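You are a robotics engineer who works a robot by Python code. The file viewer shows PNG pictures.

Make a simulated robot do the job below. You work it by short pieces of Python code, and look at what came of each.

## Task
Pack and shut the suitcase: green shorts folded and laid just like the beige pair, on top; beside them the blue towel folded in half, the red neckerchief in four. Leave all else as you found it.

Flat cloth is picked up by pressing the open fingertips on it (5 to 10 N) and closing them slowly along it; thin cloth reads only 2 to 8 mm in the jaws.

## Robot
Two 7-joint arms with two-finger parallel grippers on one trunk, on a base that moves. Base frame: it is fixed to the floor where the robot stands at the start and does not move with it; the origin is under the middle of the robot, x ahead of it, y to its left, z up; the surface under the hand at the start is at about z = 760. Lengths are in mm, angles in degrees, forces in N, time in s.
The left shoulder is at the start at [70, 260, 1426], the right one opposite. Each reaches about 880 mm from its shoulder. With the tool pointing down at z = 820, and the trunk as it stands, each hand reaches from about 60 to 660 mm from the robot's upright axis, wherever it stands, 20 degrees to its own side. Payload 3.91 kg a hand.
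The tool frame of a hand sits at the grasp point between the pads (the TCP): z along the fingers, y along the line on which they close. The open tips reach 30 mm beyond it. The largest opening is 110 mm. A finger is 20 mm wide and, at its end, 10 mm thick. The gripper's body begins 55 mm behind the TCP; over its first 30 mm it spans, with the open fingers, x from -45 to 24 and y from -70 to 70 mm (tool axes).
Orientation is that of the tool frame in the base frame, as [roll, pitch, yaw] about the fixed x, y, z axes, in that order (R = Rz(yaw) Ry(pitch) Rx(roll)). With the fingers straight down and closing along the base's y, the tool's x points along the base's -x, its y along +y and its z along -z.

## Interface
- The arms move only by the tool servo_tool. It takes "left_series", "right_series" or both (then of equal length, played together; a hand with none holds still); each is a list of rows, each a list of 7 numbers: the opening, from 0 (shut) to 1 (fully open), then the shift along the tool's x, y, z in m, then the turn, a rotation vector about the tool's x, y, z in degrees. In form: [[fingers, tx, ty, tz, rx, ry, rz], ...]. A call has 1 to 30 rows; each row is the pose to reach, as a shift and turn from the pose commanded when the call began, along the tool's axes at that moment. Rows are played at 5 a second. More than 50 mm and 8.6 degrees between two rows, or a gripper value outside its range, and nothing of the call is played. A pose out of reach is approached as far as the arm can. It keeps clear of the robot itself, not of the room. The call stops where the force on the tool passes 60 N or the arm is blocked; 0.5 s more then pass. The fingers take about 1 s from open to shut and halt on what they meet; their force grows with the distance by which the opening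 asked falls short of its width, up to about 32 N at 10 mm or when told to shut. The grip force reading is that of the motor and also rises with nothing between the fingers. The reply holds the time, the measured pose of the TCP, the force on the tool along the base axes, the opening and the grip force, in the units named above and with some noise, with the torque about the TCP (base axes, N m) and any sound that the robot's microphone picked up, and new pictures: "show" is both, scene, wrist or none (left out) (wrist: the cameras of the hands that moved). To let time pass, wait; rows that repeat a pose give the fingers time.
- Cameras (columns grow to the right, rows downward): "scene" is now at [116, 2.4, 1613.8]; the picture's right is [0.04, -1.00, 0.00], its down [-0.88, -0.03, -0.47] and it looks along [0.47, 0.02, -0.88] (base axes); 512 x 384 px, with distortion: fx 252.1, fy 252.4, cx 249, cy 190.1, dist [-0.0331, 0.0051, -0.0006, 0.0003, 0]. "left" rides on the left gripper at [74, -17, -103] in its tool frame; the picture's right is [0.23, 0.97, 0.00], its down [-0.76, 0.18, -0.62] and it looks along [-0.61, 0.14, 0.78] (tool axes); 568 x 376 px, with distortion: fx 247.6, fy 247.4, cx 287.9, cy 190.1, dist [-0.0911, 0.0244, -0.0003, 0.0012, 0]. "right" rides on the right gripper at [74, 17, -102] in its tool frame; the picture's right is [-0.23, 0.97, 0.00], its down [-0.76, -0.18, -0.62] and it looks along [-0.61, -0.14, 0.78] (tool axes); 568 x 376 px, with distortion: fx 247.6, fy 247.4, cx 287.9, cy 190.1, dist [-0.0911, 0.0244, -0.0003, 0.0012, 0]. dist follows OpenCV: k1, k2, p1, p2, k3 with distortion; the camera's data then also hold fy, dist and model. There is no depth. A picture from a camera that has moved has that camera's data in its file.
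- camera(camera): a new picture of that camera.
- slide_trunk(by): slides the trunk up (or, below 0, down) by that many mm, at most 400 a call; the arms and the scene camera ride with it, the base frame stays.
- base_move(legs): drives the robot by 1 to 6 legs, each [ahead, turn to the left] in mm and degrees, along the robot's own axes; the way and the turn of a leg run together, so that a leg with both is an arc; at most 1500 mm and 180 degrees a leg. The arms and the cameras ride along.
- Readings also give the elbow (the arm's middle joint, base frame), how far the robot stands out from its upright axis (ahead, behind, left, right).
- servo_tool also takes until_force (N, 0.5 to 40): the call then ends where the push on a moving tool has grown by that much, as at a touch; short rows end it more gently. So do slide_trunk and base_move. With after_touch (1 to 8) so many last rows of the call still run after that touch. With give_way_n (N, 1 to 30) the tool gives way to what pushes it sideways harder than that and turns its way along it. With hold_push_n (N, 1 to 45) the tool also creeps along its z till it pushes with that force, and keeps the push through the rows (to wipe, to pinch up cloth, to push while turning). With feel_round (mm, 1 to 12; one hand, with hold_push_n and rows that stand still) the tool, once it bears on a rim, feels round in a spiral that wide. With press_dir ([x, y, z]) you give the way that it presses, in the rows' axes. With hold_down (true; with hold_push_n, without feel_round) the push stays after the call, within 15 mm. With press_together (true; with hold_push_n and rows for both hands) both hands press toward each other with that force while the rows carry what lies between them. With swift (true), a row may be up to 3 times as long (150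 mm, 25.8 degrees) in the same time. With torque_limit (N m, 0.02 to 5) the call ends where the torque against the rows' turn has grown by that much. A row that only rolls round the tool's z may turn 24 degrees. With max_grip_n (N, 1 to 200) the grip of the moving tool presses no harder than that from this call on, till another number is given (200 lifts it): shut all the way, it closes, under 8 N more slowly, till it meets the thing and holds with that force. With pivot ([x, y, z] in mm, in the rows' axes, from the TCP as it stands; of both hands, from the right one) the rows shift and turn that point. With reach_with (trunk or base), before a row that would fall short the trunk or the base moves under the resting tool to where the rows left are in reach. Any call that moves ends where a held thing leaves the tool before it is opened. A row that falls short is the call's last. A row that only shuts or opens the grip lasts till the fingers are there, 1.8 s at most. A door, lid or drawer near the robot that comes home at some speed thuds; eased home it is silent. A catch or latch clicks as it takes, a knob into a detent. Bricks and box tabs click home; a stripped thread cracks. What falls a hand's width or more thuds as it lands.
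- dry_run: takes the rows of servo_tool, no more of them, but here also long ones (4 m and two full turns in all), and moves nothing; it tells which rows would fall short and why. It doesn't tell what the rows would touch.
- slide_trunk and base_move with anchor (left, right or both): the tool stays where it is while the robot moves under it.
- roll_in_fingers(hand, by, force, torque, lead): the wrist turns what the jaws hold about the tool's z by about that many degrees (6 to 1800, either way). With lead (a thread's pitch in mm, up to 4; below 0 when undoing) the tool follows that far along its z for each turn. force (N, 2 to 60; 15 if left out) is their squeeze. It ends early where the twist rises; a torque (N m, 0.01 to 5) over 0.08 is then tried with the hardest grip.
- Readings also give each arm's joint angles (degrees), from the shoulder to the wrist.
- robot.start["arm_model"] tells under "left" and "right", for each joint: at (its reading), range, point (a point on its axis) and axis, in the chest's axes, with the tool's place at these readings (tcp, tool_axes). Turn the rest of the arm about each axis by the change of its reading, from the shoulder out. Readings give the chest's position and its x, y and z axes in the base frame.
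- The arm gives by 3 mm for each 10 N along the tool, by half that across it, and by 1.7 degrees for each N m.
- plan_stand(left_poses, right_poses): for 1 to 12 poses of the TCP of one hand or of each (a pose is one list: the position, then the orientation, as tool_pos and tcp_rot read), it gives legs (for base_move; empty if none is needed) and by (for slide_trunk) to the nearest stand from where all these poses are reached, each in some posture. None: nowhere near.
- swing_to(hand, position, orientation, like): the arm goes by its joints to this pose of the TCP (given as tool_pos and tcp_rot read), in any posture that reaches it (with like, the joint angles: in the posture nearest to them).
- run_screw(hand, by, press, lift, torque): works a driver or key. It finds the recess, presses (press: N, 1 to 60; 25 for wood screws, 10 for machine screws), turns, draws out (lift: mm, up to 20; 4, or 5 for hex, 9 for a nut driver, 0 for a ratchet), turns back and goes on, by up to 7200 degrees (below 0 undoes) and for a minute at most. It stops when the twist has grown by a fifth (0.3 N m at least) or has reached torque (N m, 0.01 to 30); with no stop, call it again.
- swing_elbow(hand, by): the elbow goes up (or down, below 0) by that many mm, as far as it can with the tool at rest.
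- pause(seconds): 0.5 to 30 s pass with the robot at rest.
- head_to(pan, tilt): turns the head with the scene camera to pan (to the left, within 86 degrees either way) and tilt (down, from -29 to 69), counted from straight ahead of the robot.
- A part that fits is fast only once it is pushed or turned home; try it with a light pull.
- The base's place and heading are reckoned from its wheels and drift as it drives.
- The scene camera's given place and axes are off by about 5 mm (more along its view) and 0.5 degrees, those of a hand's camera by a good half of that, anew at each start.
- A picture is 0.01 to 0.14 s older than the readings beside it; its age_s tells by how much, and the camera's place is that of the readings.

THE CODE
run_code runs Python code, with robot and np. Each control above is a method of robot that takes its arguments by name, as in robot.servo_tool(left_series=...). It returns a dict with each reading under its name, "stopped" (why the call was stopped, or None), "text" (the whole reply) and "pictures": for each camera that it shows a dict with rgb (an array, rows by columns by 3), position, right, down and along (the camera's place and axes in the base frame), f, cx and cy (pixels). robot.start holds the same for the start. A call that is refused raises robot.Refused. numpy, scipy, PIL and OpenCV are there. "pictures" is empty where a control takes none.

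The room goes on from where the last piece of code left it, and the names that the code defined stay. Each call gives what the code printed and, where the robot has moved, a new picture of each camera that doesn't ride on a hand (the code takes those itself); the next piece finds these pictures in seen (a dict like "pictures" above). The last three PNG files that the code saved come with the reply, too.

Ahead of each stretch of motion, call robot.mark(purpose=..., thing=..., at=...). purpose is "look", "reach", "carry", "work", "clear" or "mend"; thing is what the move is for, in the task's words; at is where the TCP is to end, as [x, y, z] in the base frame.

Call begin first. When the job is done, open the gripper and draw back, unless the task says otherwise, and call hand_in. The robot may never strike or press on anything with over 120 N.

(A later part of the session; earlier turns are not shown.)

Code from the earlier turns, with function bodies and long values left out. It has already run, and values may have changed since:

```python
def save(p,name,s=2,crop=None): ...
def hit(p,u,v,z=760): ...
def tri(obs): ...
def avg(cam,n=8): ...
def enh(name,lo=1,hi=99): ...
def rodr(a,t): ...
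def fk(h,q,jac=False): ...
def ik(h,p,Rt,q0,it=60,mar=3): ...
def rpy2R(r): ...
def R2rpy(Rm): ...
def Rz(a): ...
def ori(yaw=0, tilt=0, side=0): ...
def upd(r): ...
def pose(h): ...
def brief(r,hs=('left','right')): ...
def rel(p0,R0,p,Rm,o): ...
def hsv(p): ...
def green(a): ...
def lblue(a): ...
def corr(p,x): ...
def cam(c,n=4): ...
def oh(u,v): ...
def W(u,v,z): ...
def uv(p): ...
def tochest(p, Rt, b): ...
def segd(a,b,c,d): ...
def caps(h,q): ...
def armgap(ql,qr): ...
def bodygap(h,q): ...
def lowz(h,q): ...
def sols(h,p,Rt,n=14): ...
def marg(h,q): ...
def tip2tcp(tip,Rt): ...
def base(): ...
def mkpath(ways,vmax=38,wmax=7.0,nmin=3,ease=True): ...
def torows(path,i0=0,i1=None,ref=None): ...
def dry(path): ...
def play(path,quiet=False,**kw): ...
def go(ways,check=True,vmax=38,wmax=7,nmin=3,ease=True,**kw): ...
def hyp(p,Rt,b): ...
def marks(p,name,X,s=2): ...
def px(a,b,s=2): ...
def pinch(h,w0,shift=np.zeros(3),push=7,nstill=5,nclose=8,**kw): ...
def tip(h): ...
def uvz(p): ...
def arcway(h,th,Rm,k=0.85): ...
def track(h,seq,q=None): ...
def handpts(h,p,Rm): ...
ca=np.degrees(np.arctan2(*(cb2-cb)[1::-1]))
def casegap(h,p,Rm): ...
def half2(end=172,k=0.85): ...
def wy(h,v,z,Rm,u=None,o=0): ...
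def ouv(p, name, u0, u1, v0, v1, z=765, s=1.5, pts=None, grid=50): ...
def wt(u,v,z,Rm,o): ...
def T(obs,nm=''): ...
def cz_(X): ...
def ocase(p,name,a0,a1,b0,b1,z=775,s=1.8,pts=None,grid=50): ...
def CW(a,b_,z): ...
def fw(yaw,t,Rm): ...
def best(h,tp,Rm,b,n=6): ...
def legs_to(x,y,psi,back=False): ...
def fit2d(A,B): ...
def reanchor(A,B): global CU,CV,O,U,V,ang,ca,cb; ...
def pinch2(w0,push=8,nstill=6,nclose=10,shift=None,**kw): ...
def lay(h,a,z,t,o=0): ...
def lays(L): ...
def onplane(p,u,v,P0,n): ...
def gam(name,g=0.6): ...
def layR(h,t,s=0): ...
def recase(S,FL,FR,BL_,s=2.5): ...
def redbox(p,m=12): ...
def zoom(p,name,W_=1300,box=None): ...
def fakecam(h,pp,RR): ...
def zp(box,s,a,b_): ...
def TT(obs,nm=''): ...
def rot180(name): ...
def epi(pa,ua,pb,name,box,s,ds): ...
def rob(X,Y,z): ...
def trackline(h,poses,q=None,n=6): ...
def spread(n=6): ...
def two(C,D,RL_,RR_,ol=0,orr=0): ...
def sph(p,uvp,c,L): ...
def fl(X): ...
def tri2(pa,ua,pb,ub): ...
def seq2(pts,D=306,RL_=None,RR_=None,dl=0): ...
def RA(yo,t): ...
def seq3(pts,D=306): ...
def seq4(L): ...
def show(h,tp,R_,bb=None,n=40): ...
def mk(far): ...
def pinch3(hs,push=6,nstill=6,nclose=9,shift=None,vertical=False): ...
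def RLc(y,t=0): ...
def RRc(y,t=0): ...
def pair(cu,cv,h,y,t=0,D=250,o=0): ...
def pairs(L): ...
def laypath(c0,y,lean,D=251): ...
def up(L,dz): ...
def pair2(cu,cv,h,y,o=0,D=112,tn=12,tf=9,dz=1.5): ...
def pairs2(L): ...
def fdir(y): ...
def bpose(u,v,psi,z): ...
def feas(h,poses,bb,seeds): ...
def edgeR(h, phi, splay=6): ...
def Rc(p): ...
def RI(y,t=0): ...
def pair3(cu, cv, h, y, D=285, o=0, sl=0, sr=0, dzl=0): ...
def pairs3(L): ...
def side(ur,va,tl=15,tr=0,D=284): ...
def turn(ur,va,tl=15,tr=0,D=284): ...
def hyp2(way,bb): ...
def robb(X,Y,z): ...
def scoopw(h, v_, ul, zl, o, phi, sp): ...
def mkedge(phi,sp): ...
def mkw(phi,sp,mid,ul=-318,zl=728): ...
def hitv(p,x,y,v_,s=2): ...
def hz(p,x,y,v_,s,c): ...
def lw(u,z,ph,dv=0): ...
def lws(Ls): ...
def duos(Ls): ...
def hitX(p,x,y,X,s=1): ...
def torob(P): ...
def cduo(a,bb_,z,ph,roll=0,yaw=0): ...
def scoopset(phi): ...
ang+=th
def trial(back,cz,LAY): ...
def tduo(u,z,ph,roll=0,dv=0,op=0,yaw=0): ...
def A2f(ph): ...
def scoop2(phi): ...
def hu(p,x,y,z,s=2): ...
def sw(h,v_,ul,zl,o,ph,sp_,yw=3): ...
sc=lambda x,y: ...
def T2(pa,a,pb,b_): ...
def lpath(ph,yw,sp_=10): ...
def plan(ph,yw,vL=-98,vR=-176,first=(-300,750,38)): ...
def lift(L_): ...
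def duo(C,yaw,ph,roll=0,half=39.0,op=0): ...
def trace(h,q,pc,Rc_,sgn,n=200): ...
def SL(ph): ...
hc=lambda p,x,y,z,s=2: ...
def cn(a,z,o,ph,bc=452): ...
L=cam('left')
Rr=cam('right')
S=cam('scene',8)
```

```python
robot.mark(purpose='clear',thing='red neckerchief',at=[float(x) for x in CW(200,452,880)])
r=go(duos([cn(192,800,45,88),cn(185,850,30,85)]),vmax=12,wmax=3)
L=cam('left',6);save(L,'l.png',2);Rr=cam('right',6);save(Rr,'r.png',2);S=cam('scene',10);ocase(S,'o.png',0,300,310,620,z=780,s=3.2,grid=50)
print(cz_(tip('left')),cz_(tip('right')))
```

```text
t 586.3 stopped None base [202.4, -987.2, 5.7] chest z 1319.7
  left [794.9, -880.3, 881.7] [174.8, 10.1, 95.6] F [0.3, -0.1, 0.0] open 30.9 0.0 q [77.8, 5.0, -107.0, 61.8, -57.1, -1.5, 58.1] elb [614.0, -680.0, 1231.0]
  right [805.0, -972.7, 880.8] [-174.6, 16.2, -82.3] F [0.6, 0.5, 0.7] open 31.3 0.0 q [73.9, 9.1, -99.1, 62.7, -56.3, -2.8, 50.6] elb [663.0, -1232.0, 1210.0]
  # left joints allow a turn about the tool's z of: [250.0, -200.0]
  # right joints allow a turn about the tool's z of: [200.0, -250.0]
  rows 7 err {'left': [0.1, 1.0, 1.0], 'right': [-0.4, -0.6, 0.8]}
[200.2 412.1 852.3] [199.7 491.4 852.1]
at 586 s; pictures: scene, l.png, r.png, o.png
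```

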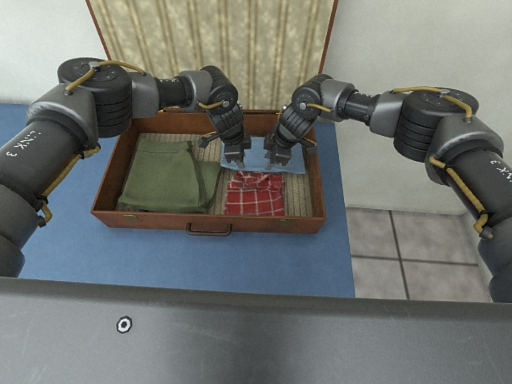

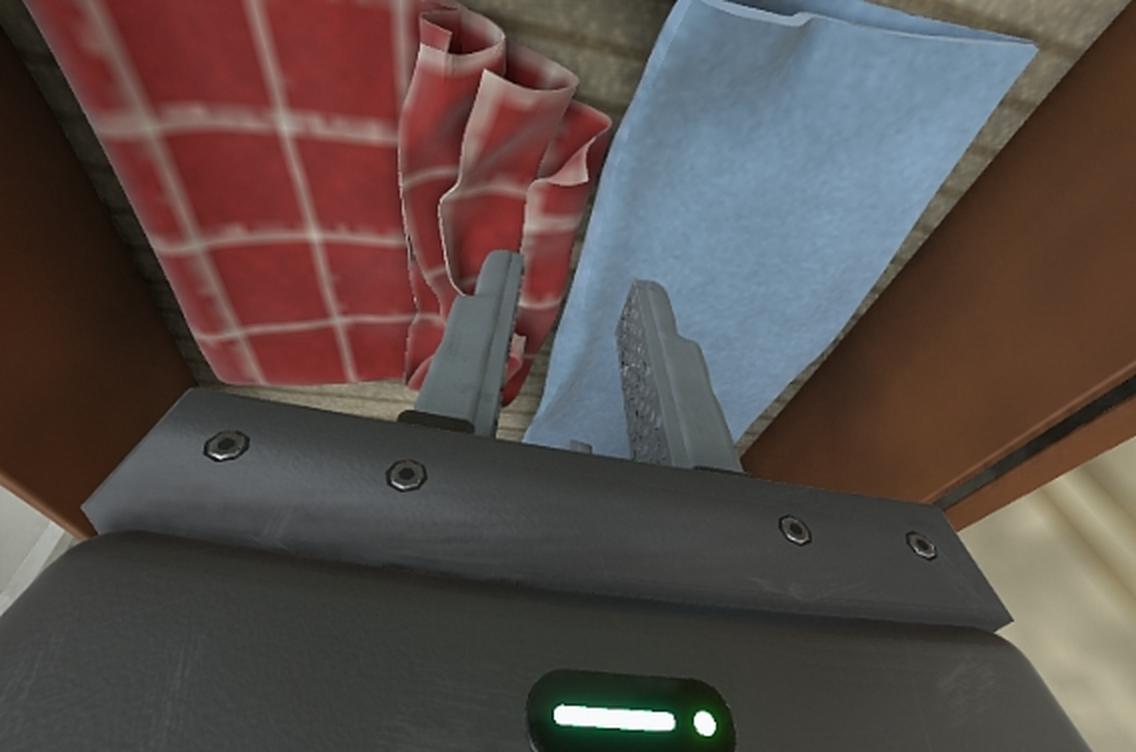

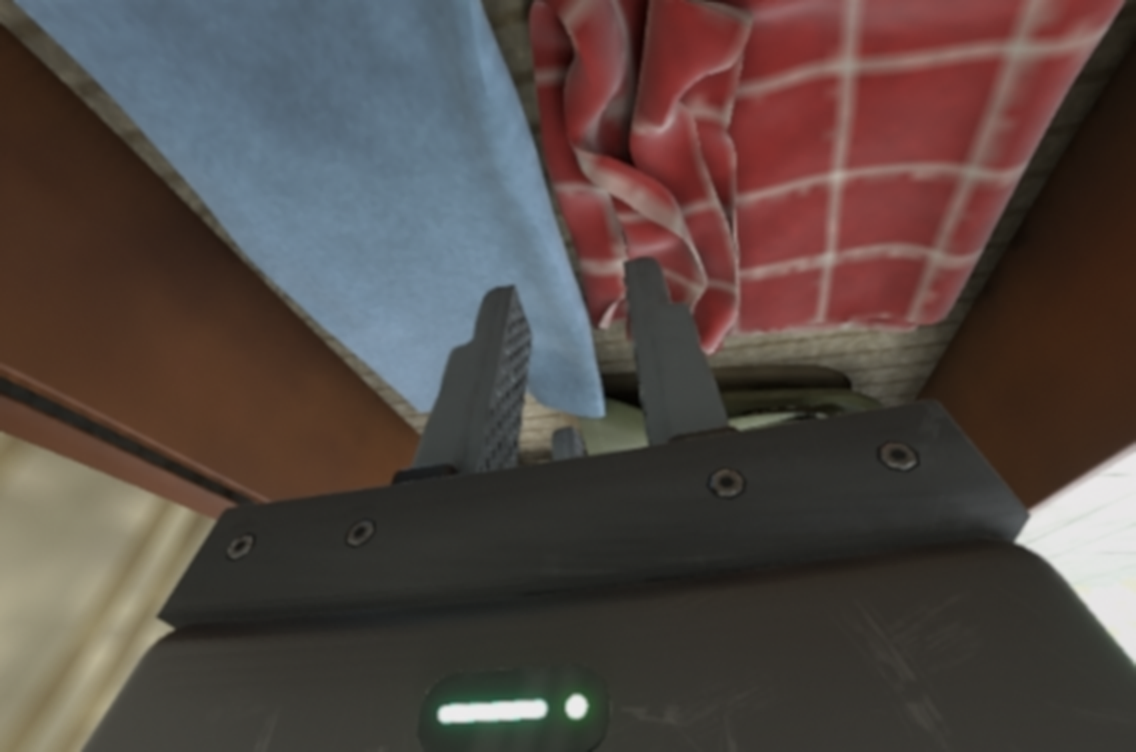

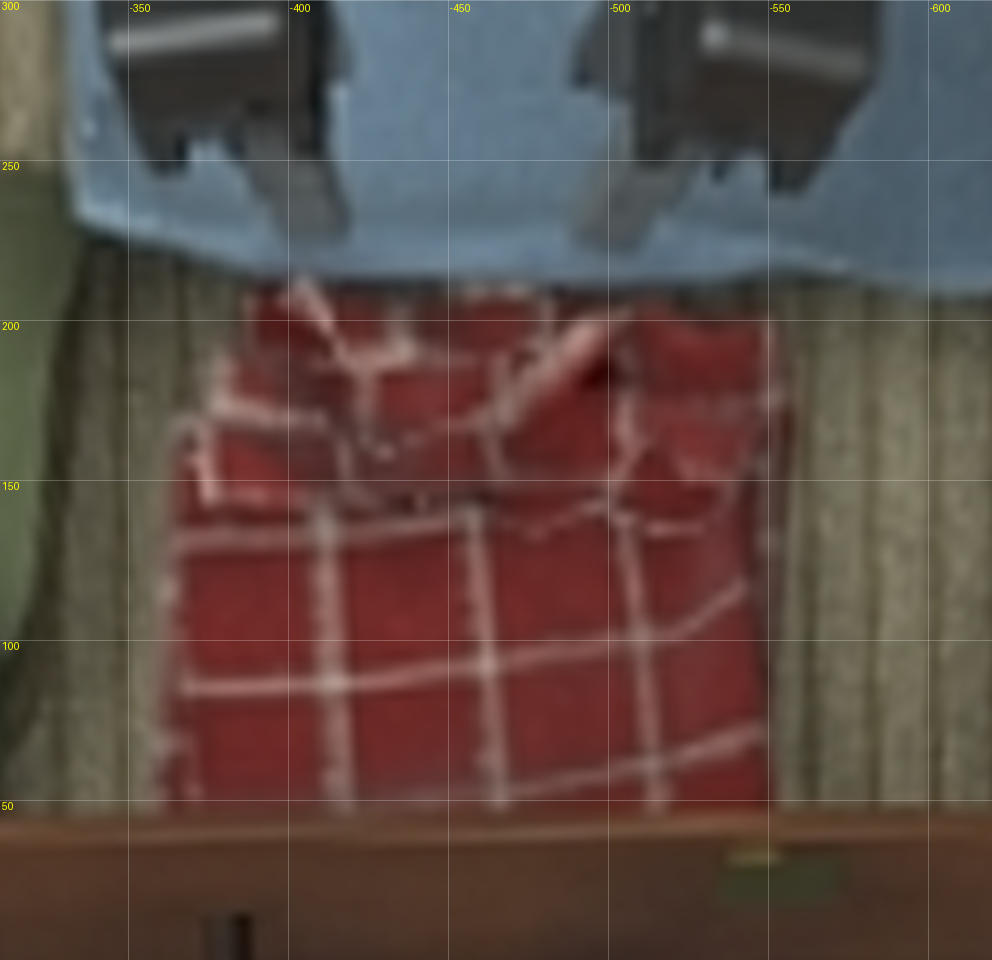

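```python
def T3(a,c): 
    q=tri2(L,px(*a,2),Rr,px(*c,2));return np.round(cz_(q[0])).tolist(),round(float(q[1]),1)
for a,c in [((315,238),(838,177)),((283,125),(828,260)),((338,320),(848,68)),((152,120),(937,252)),((195,245),(973,172)),((240,335),(1020,48)),((405,243),(738,203)),((398,135),(738,277)),((402,185),(737,290)),((442,197),(703,285)),((410,385),(750,15))]:
    print(a,c,T3(a,c))
print([hc(L,*q,775) for q in [(30,5),(100,135),(215,380)]],[hc(Rr,*q,775) for q in [(1120,10),(1015,175),(940,322)]])
save(L,'l.png',6,crop=(170,0,340,210));save(Rr,'r.png',6,crop=(240,0,410,200))
```

```text
(315, 238) (838, 177) ([96.0, 462.0, 770.0], 3.9)
(283, 125) (828, 260) ([92.0, 413.0, 768.0], 5.0)
(338, 320) (848, 68) ([102.0, 509.0, 774.0], 4.0)
(152, 120) (937, 252) ([45.0, 415.0, 774.0], 2.5)
(195, 245) (973, 172) ([49.0, 464.0, 783.0], 4.3)
(240, 335) (1020, 48) ([57.0, 513.0, 788.0], 2.9)
(405, 243) (738, 203) ([137.0, 458.0, 771.0], 4.3)
(398, 135) (738, 277) ([136.0, 410.0, 768.0], 4.9)
(402, 185) (737, 290) ([140.0, 420.0, 787.0], 3.8)
(442, 197) (703, 285) ([155.0, 424.0, 785.0], 4.4)
(410, 385) (750, 15) ([139.0, 538.0, 790.0], 2.1)
[[21.5, 384.8, 775.0], [22.1, 424.5, 775.0], [20.5, 570.0, 775.0]] [[25.2, 511.4, 775.0], [29.0, 454.9, 775.0], [27.7, 362.5, 775.0]]
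at 586 s; pictures: l.png, r.png
```

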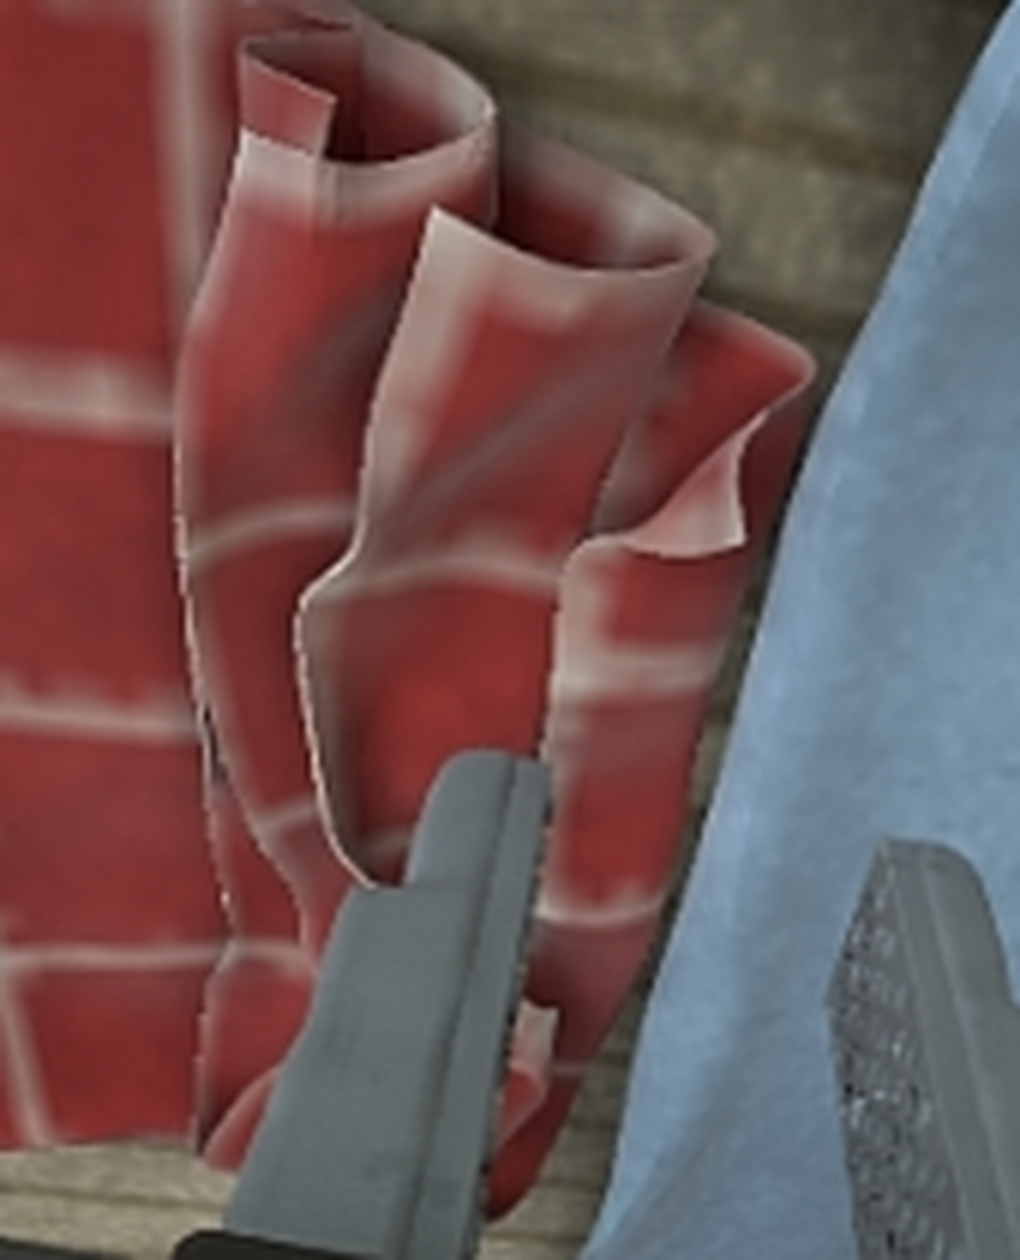

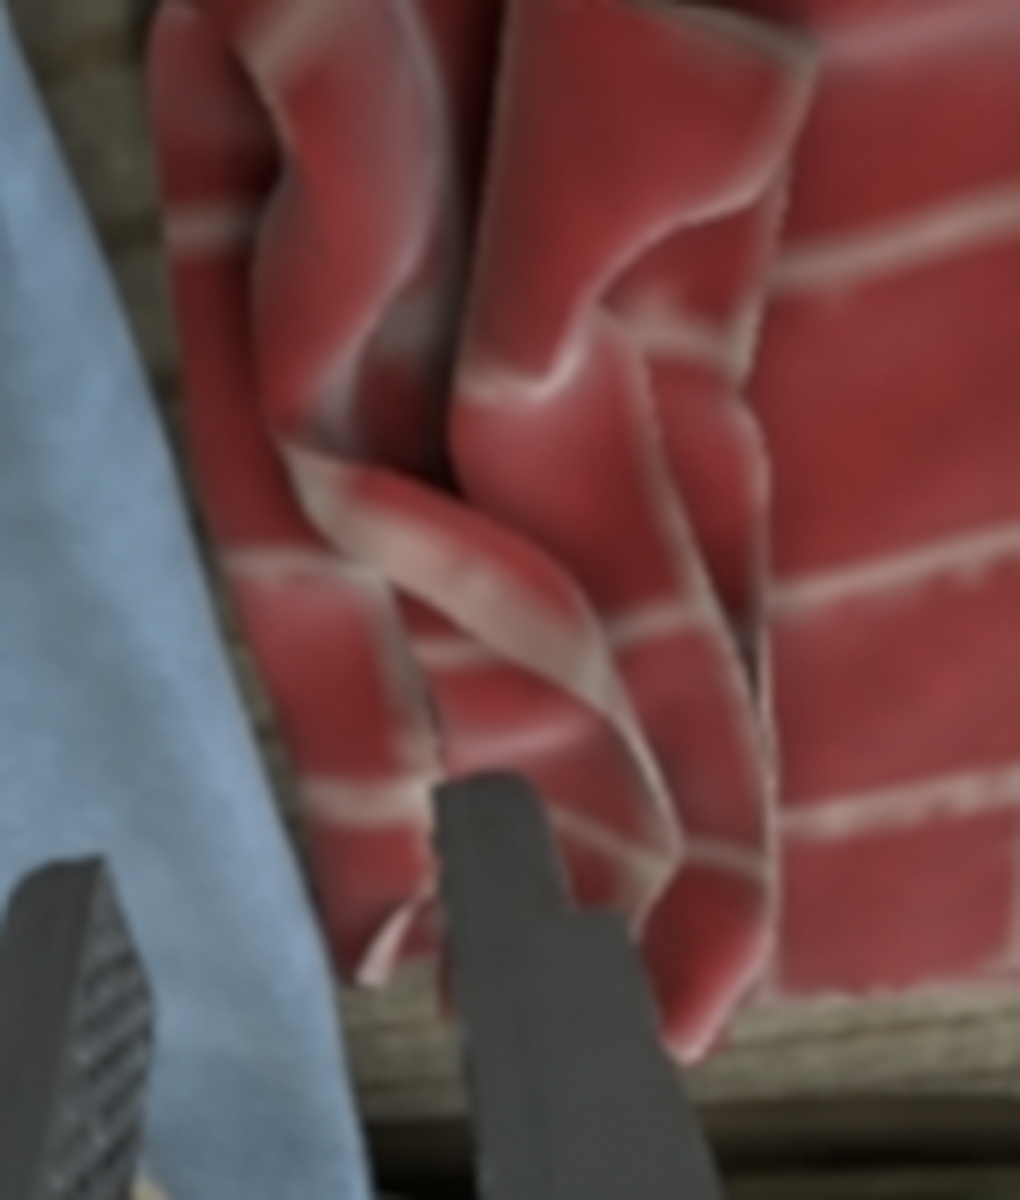

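```python
def cw2(h,a,bb_,z,ph,spl=8,o=0,yaw=0):
    R_=Rz(ca+yaw-ang)@edgeR(h,ph,spl);return (tip2tcp(CW(a,bb_,z),R_),R_,o)
def both(Ls,bl=405,br=505): return {'left':[cw2('left',a,bl,z,ph,8,o) for a,z,ph,o in Ls],'right':[cw2('right',a,br,z,ph,8,o) for a,z,ph,o in Ls]}
robot.mark(purpose='mend',thing='red neckerchief',at=[float(x) for x in CW(112,455,810)])
r=go(both([(140,835,86,10),(108,800,86,0),(110,779,86,0)]),vmax=16)
r=go(both([(150,778,86,0),(180,779,86,0)]),vmax=8)
L=cam('left',4);save(L,'l.png',2);Rr=cam('right',4);save(Rr,'r.png',2);S=cam('scene',8);ocase(S,'o.png',0,300,310,620,z=780,s=3.2,grid=50)
print(cz_(tip('left')),cz_(tip('right')))
```

```text
t 589.0 stopped None base [202.4, -987.2, 5.7] chest z 1320.1
  left [705.6, -884.8, 807.6] [176.1, 8.2, 95.8] F [0.2, -0.3, 0.4] open 0.0 24.7 q [69.2, 8.3, -108.7, 74.7, -54.3, -14.4, 64.5] elb [594.0, -660.0, 1177.0]
  right [718.0, -991.9, 808.5] [-176.1, 7.9, -82.6] F [0.7, 0.3, 0.7] open 0.0 25.5 q [66.4, 9.8, -102.3, 73.7, -58.4, -17.3, 58.7] elb [645.0, -1238.0, 1163.0]
  # left joints allow a turn about the tool's z of: [260.0, -140.0]
  # right joints allow a turn about the tool's z of: [140.0, -250.0]
  rows 10 err {'left': [0.5, -0.2, -1.0], 'right': [0.4, 0.4, -0.1]}
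t 591.5 stopped None base [202.4, -987.2, 5.7] chest z 1320.1
  left [774.2, -876.5, 808.9] [175.6, 7.7, 96.3] F [0.0, 0.0, 0.7] open 0.0 25.4 q [70.3, 2.2, -109.3, 54.0, -53.7, -3.9, 54.3] elb [601.0, -700.0, 1182.0]
  right [787.1, -984.4, 808.6] [-176.1, 7.9, -83.1] F [0.3, 0.5, 0.5] open 0.0 24.7 q [68.1, 2.8, -103.0, 51.4, -57.0, -6.2, 47.2] elb [646.0, -1192.0, 1172.0]
  # left joints allow a turn about the tool's z of: [250.0, -230.0]
  # right joints allow a turn about the tool's z of: [230.0, -250.0]
  rows 11 err {'left': [-0.5, 0.1, 0.3], 'right': [-0.0, -0.2, -0.0]}
[179.7 404.7 779.3] [179.9 505.2 779. ]
at 592 s; pictures: scene, l.png, r.png, o.png
```

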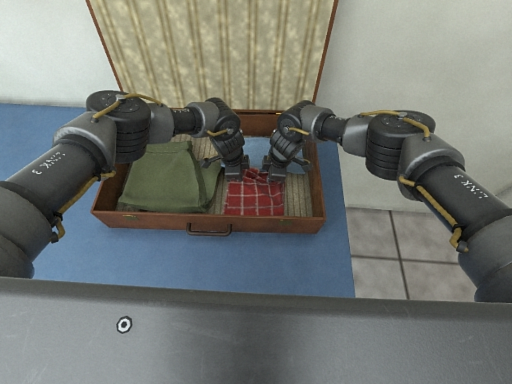

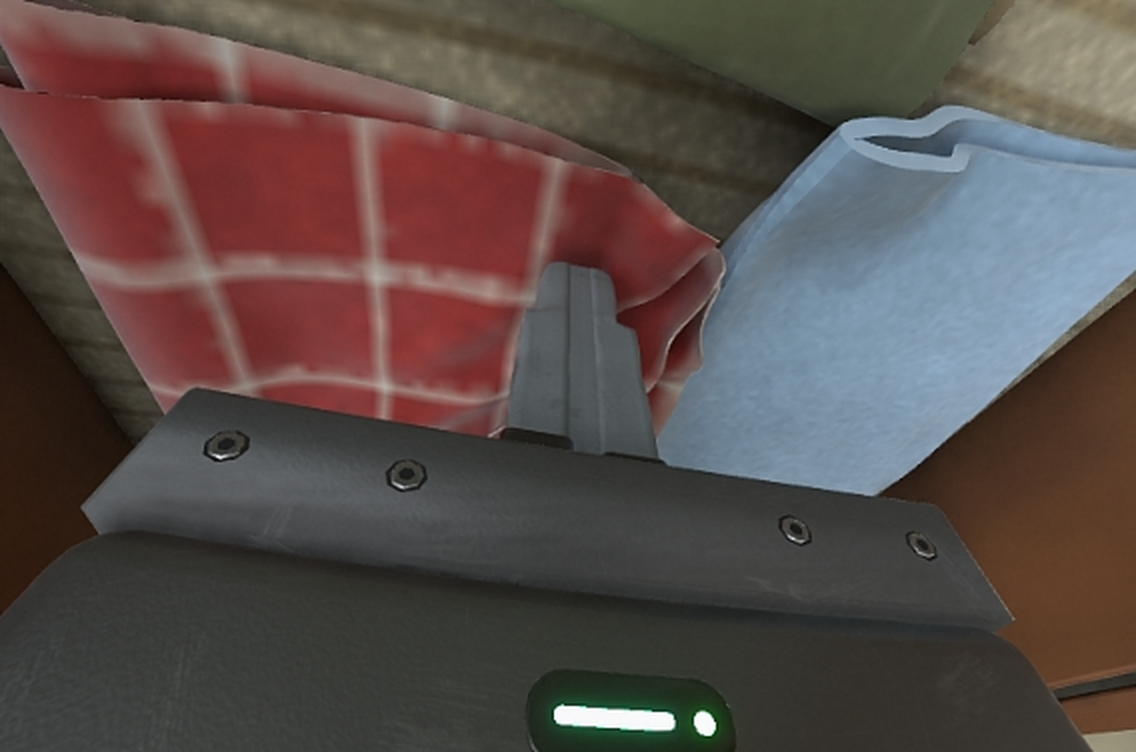

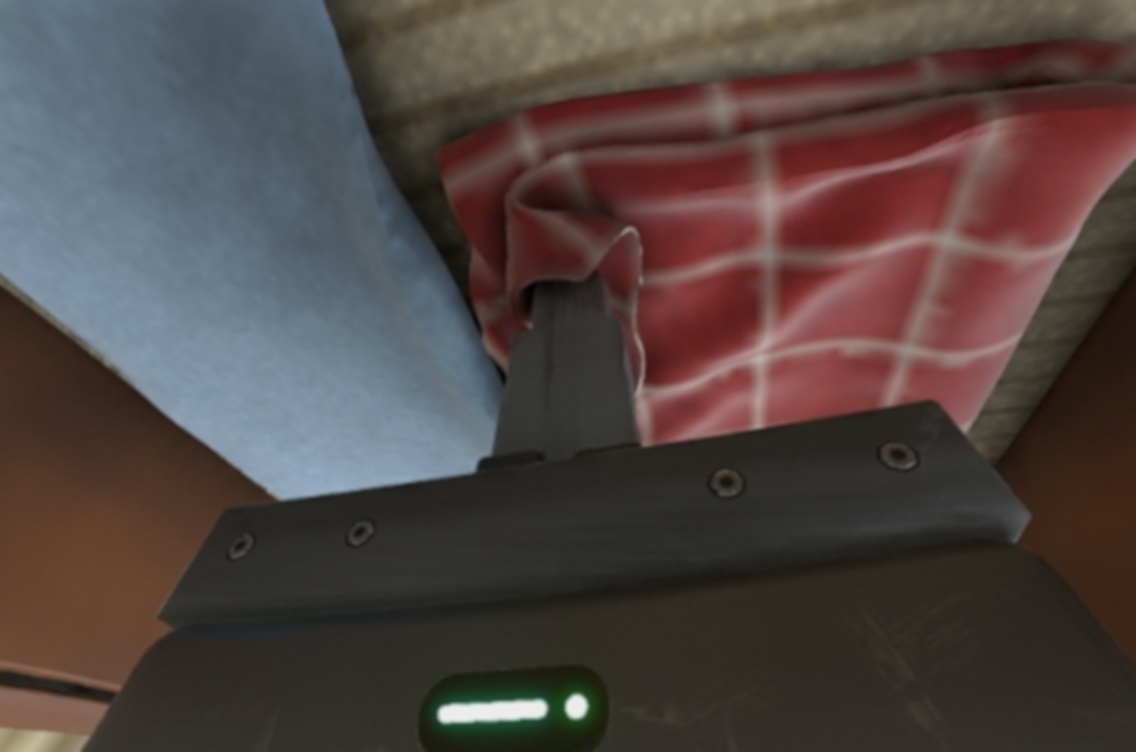

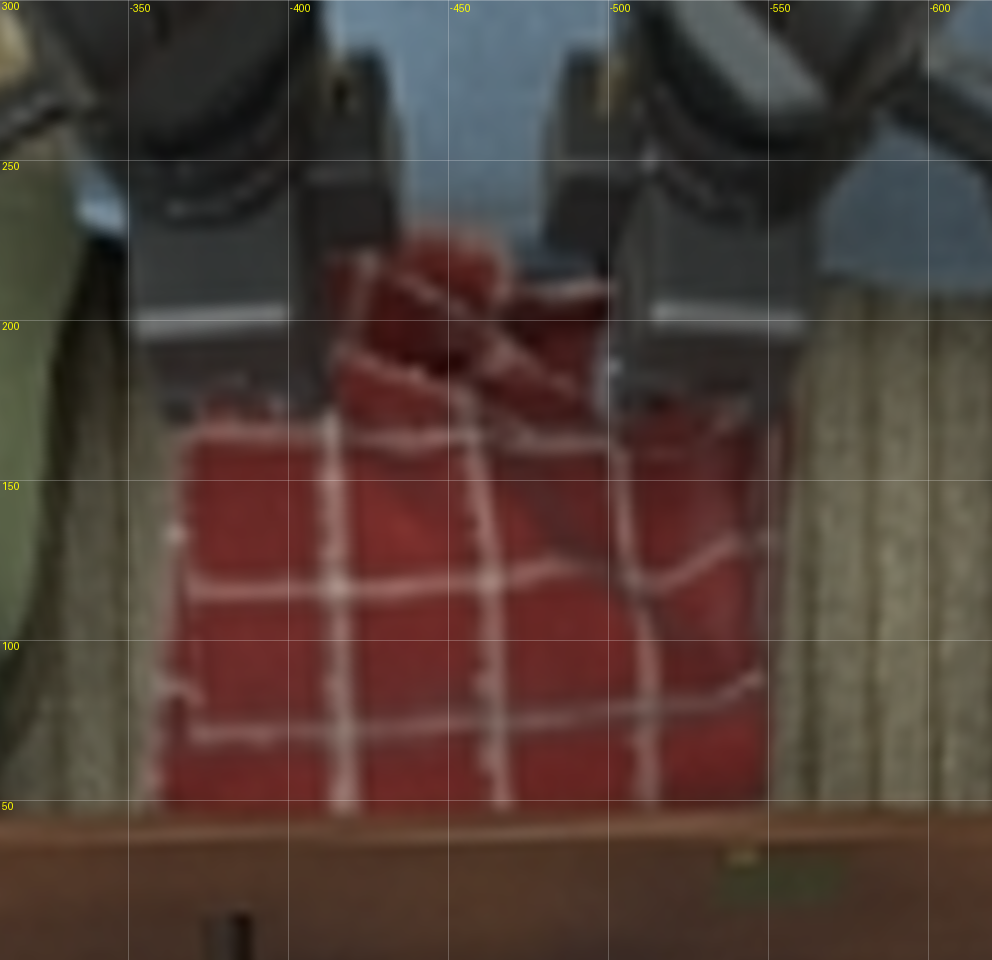

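```python
w={'left':[cw2('left',a,405,z,86) for a,z in [(184,788),(198,795),(212,805),(205,860)]],'right':[cw2('right',a,505,z,86) for a,z in [(186,786),(208,790),(222,802),(205,860)]]}
r=go(w,vmax=9)
L=cam('left',4);save(L,'l.png',2);Rr=cam('right',4);save(Rr,'r.png',2);S=cam('scene',8);ocase(S,'o.png',0,300,310,620,z=775,s=3.2,grid=50)
print(cz_(tip('left')),cz_(tip('right')))
```

```text
t 594.9 stopped None base [202.4, -987.2, 5.7] chest z 1320.2
  left [800.0, -873.7, 889.4] [176.1, 8.3, 95.8] F [0.3, 0.5, -0.2] open 0.0 25.1 q [78.9, 3.6, -107.5, 58.6, -59.7, 1.0, 57.1] elb [617.0, -689.0, 1238.0]
  right [811.5, -981.8, 889.9] [-175.6, 7.9, -82.5] F [0.3, 0.1, 0.6] open 0.0 24.6 q [76.5, 4.5, -101.2, 57.5, -63.6, -3.5, 51.5] elb [665.0, -1201.0, 1226.0]
  # left joints allow a turn about the tool's z of: [250.0, -150.0]
  # right joints allow a turn about the tool's z of: [150.0, -250.0]
  rows 15 err {'left': [0.5, 0.0, -0.2], 'right': [-0.5, -0.5, 0.3]}
[205.4 405.2 859.8] [204.6 505.4 860.3]
at 595 s; pictures: scene, l.png, r.png, o.png
```

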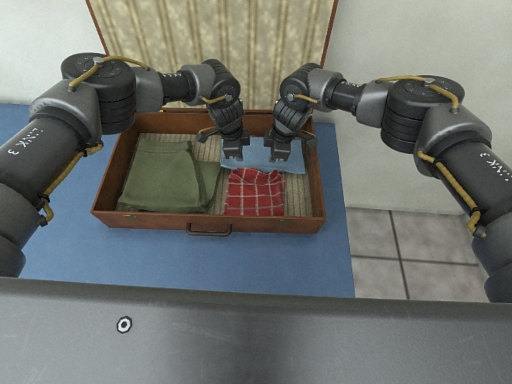

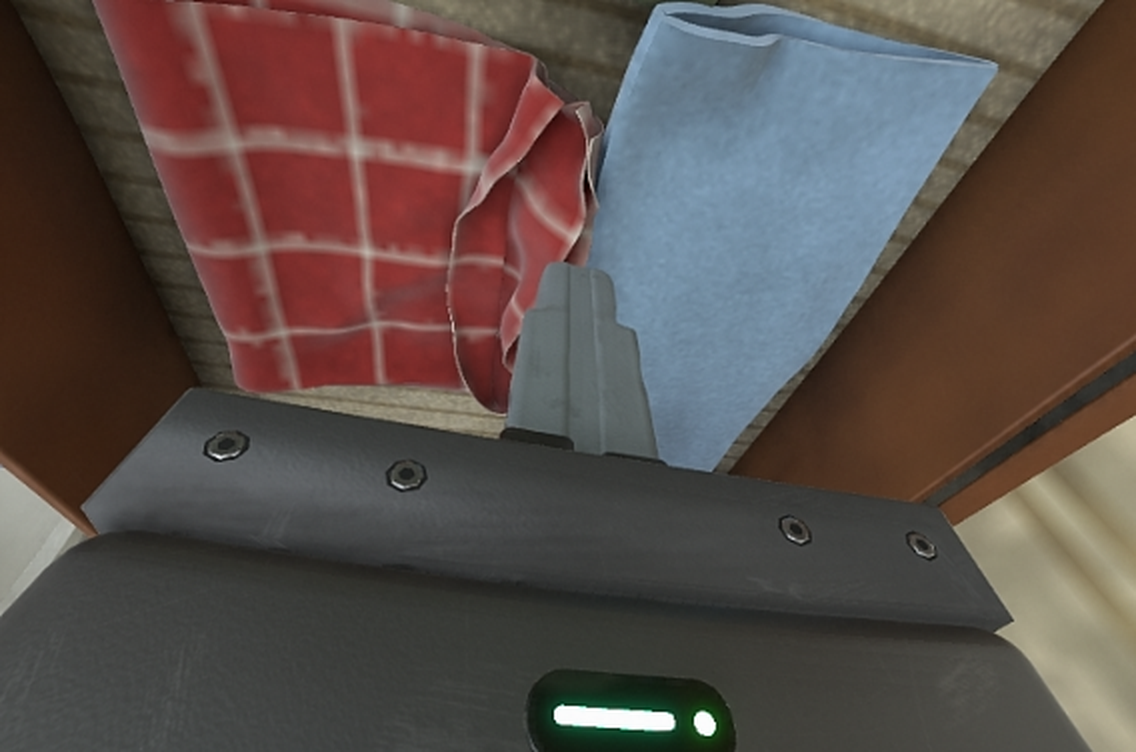

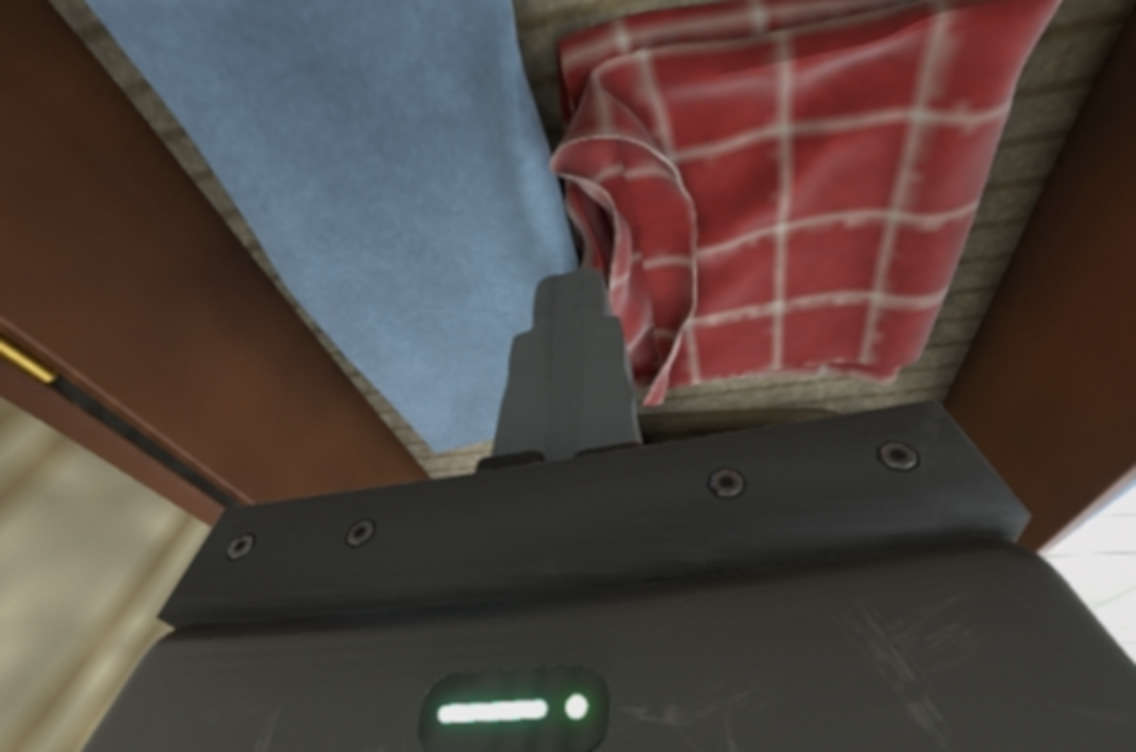

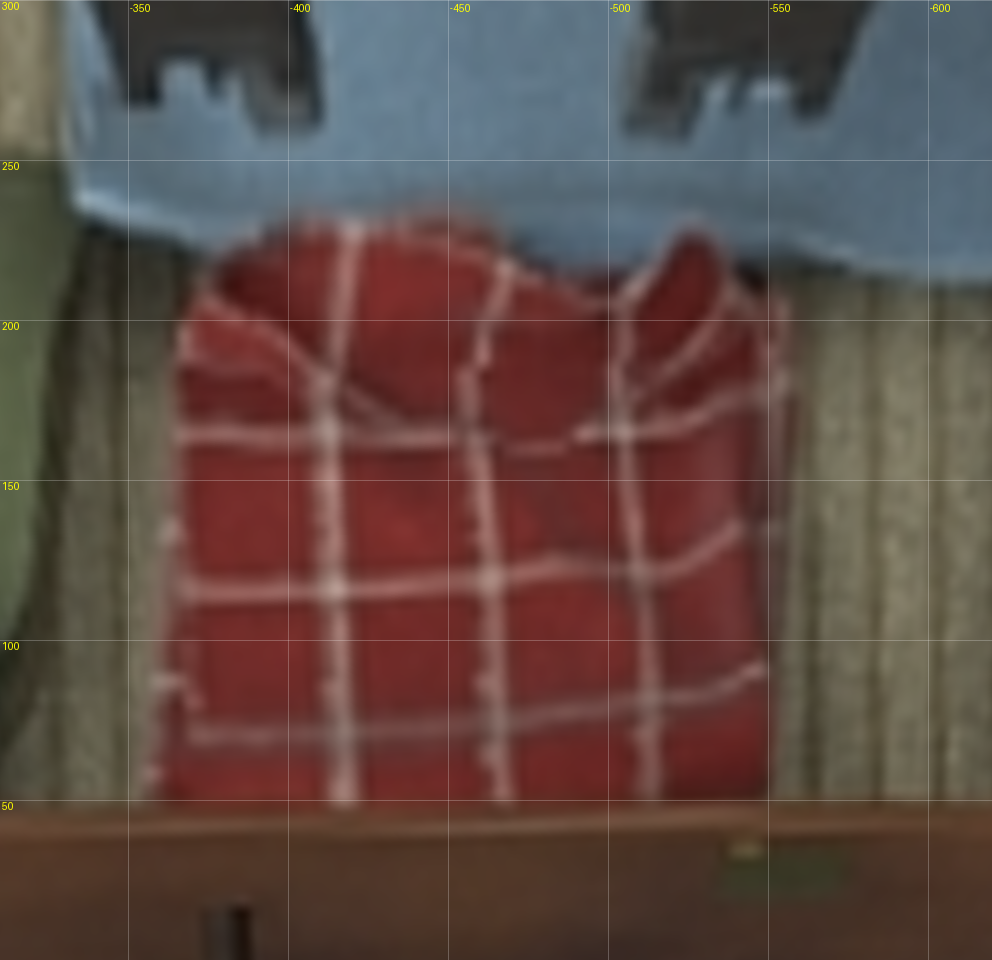

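```python
for a,c in [((448,263),(693,263)),((455,332),(680,178)),((366,252),(781,228)),((378,325),(784,130)),((355,152),(779,312)),((472,160),(689,325)),((512,165),(655,340)),((503,262),(645,263)),((575,235),(612,318)),((500,412),(600,138))]:
    print(a,c,T3(a,c))
def rf(a,bb_,z,o,t=0): 
    R_=ori(ca+180,t);return (tip2tcp(CW(a,bb_,z),R_),R_,o)
wR=[ (tip2tcp(CW(170,495,860),ori(ca+135,4)),ori(ca+135,4),25),rf(142,482,815,36),rf(142,482,783,36),rf(200,482,784,36),rf(222,482,797,36),rf(215,490,880,36)]
wL=[cw2('left',190,340,930,80),cw2('left',170,290,1000,75)]+[cw2('left',170,290,1000,75)]*4
print(dry(mkpath({'left':wL,'right':wR},20)))
```

```text
(448, 263) (693, 263) ([161.0, 457.0, 778.0], 6.5)
(455, 332) (680, 178) ([165.0, 501.0, 778.0], 3.8)
(366, 252) (781, 228) ([120.0, 463.0, 769.0], 5.0)
(378, 325) (784, 130) ([122.0, 510.0, 770.0], 3.3)
(355, 152) (779, 312) ([119.0, 413.0, 771.0], 4.1)
(472, 160) (689, 325) ([167.0, 410.0, 767.0], 3.7)
(512, 165) (655, 340) ([185.0, 406.0, 772.0], 6.2)
(503, 262) (645, 263) ([186.0, 457.0, 770.0], 3.3)
(575, 235) (612, 318) ([211.0, 431.0, 778.0], 6.0)
(500, 412) (600, 138) ([194.0, 533.0, 804.0], 1.6)
every row is in reach
at 595 s; pictures: scene
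```

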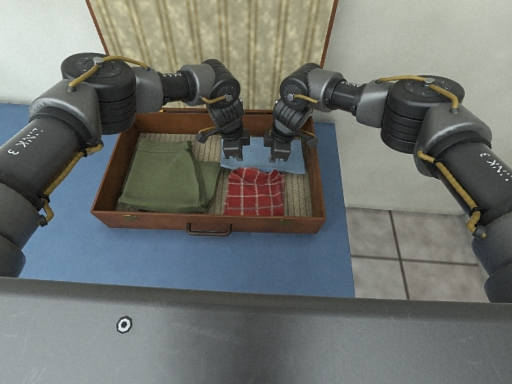

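```python
robot.mark(purpose='mend',thing='red neckerchief',at=[float(x) for x in CW(142,486,812)])
wR=[ (tip2tcp(CW(175,500,862),ori(ca+130,4)),ori(ca+130,4),25),rf(142,488,825,48),rf(143,486,782,48)]
wL=[cw2('left',195,340,915,82),cw2('left',175,290,985,76),cw2('left',170,280,1000,75)]
r=go({'left':wL,'right':wR},vmax=22,wmax=7)
r=go({'right':[rf(175,486,782,48),rf(200,486,784,48),rf(220,486,792,48),rf(226,486,810,48),rf(200,490,880,48)]},vmax=10)
Rr=cam('right',4);save(Rr,'r.png',2);L=cam('left',4);save(L,'l.png',2);S=cam('scene',8);ocase(S,'o.png',0,300,310,620,z=775,s=3.2,grid=50)
print(cz_(tip('left')),cz_(tip('right')))
```

```text
t 599.0 stopped None base [202.4, -987.2, 5.7] chest z 1320.2
  left [744.8, -754.8, 1029.8] [165.2, 7.4, 94.7] F [0.8, -0.3, 0.2] open 0.0 24.7 q [92.4, 30.4, -101.1, 103.4, -68.2, -11.9, 71.5] elb [571.0, -522.0, 1329.0]
  right [749.9, -964.8, 812.2] [-179.7, 0.2, 6.4] F [0.6, 0.4, 1.0] open 47.9 0.0 q [76.5, -7.3, -127.7, 55.6, -52.4, 7.8, -20.7] elb [648.0, -1130.0, 1215.0]
  # left joints allow a turn about the tool's z of: [250.0, -100.0]
  # right joints allow a turn about the tool's z of: [300.0, -160.0]
  rows 18 err {'left': [0.0, -0.6, 1.1], 'right': [0.1, 0.4, 0.2]}
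t 606.0 stopped None base [202.4, -987.2, 5.7] chest z 1319.7
  right [806.7, -962.4, 910.0] [179.9, -0.1, 6.7] F [0.5, 0.7, 0.6] open 47.9 0.2 q [53.4, -13.1, -6.1, 36.1, -80.8, -92.9, -86.1] elb [602.0, -1119.0, 1125.0]
  # right joints allow a turn about the tool's z of: [90.0, -90.0]
  rows 21 err {'right': [-0.2, 0.2, 0.0]}
[ 169.8  280.5 1000.9] [199.9 489.8 880. ]
at 606 s; pictures: scene, r.png, l.png, o.png
```

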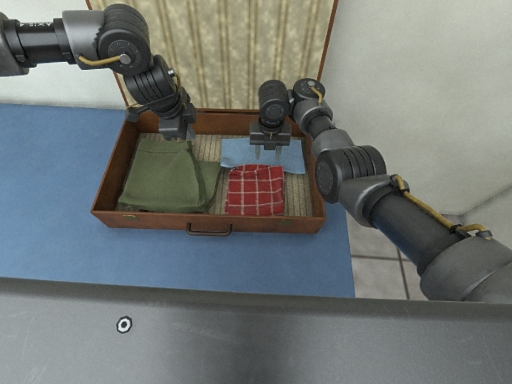

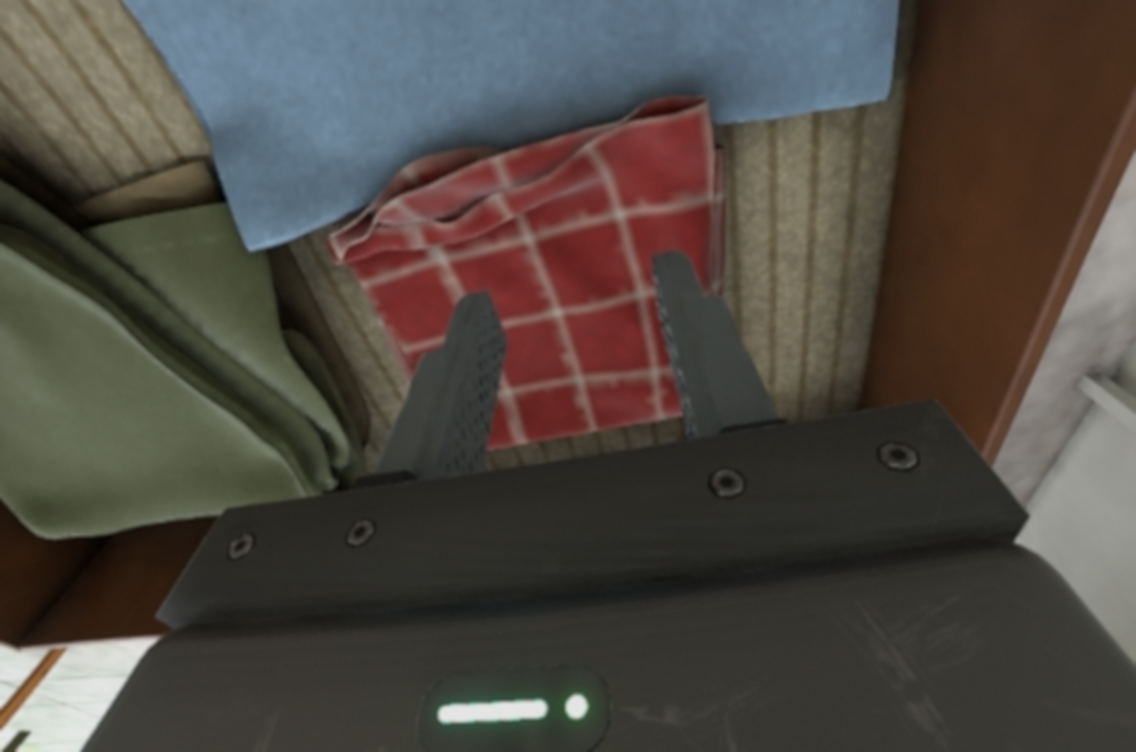

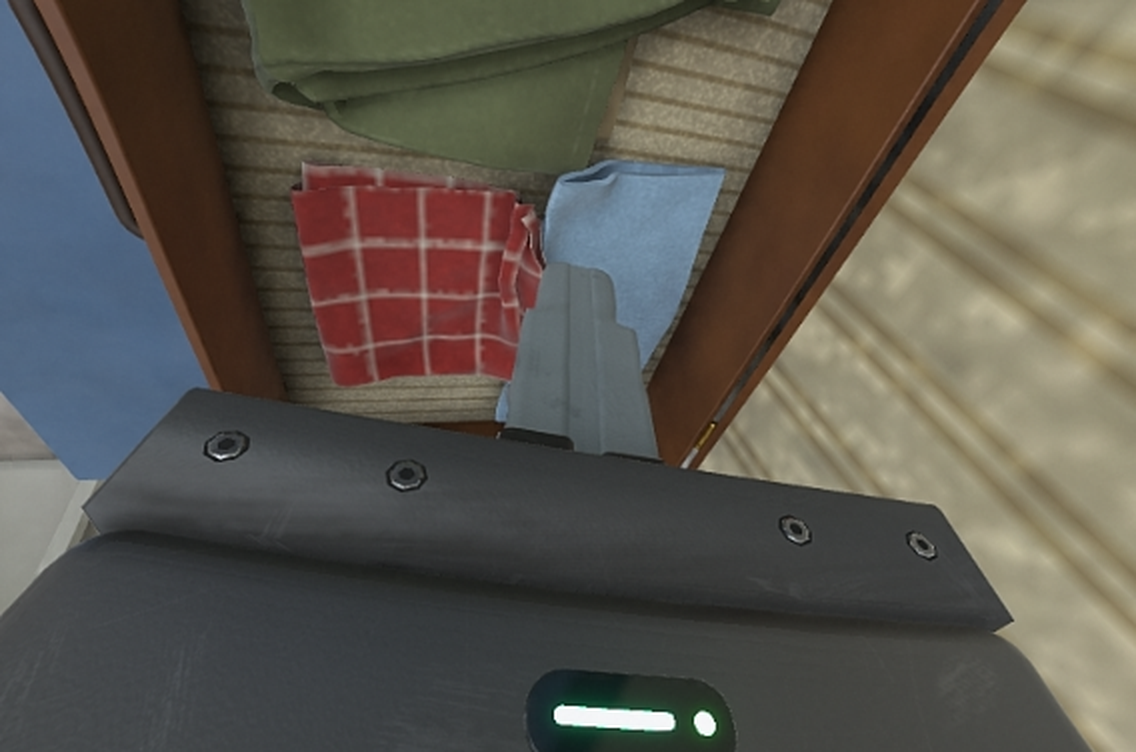

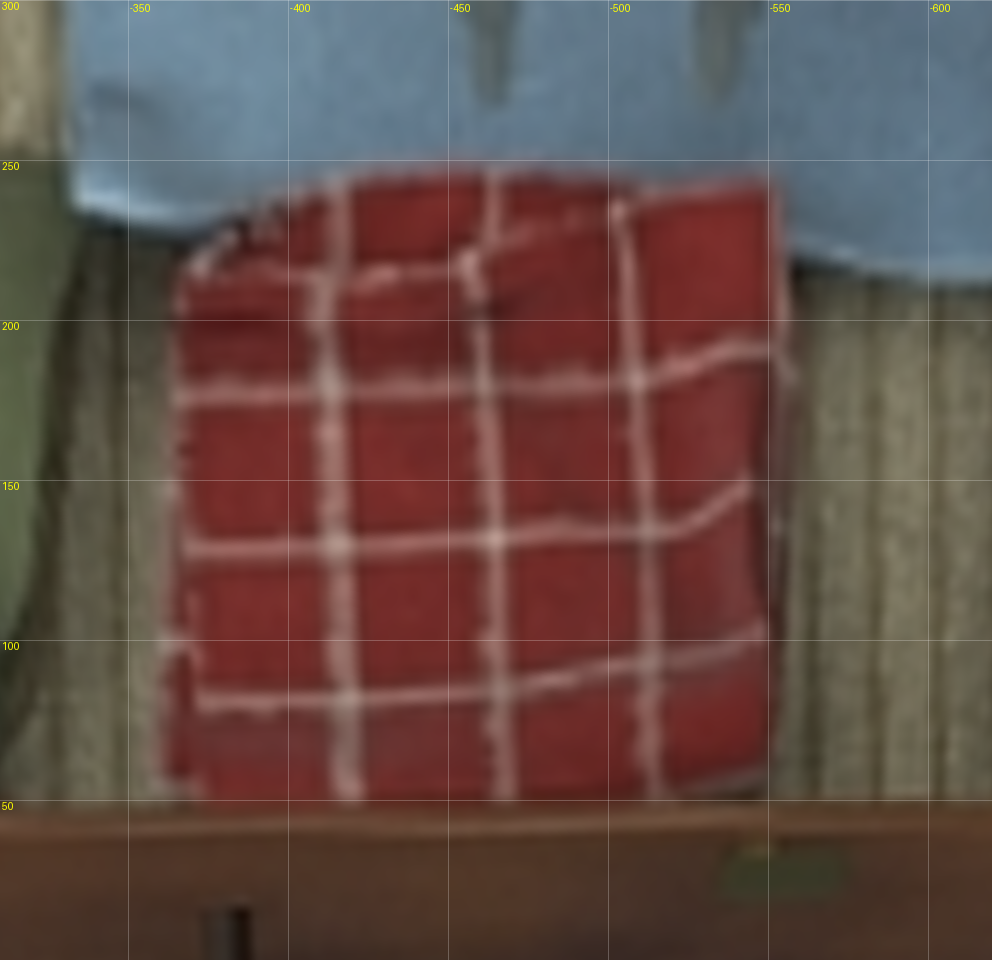

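```python
robot.mark(purpose='clear',thing='red neckerchief',at=[float(x) for x in CW(200,490,1060)])
r=upd(robot.slide_trunk(by=150));b=base();brief(r)
r=upd(robot.head_to(pan=5,tilt=48))
S=cam('scene',10);save(S,'s.png',2.5);L=cam('left',4);save(L,'l.png',2)
print(cz_(S['position']),cz_(L['position']))
```

```text
t 607.9 stopped None base [202.4, -987.2, 5.7] chest z 1429.8
  left [744.7, -754.9, 1138.6] [164.8, 7.4, 94.6] F [0.4, 0.1, 0.4] open 0.0 24.8 q [92.5, 30.4, -101.5, 103.8, -67.8, -12.5, 71.7] elb [571.0, -522.0, 1439.0]
  right [807.2, -963.2, 1018.6] [179.9, 0.0, 6.6] F [-0.2, -0.1, 0.0] open 47.9 0.1 q [53.0, -13.1, -5.8, 36.5, -79.9, -93.3, -87.0] elb [601.0, -1119.0, 1233.0]
  # right hand out of reach, approached as far as the arm can: row 1
[-268.3  440.7 1633.4] [ 122.9  191.2 1222.7]
at 609 s; pictures: scene, s.png, l.png
```

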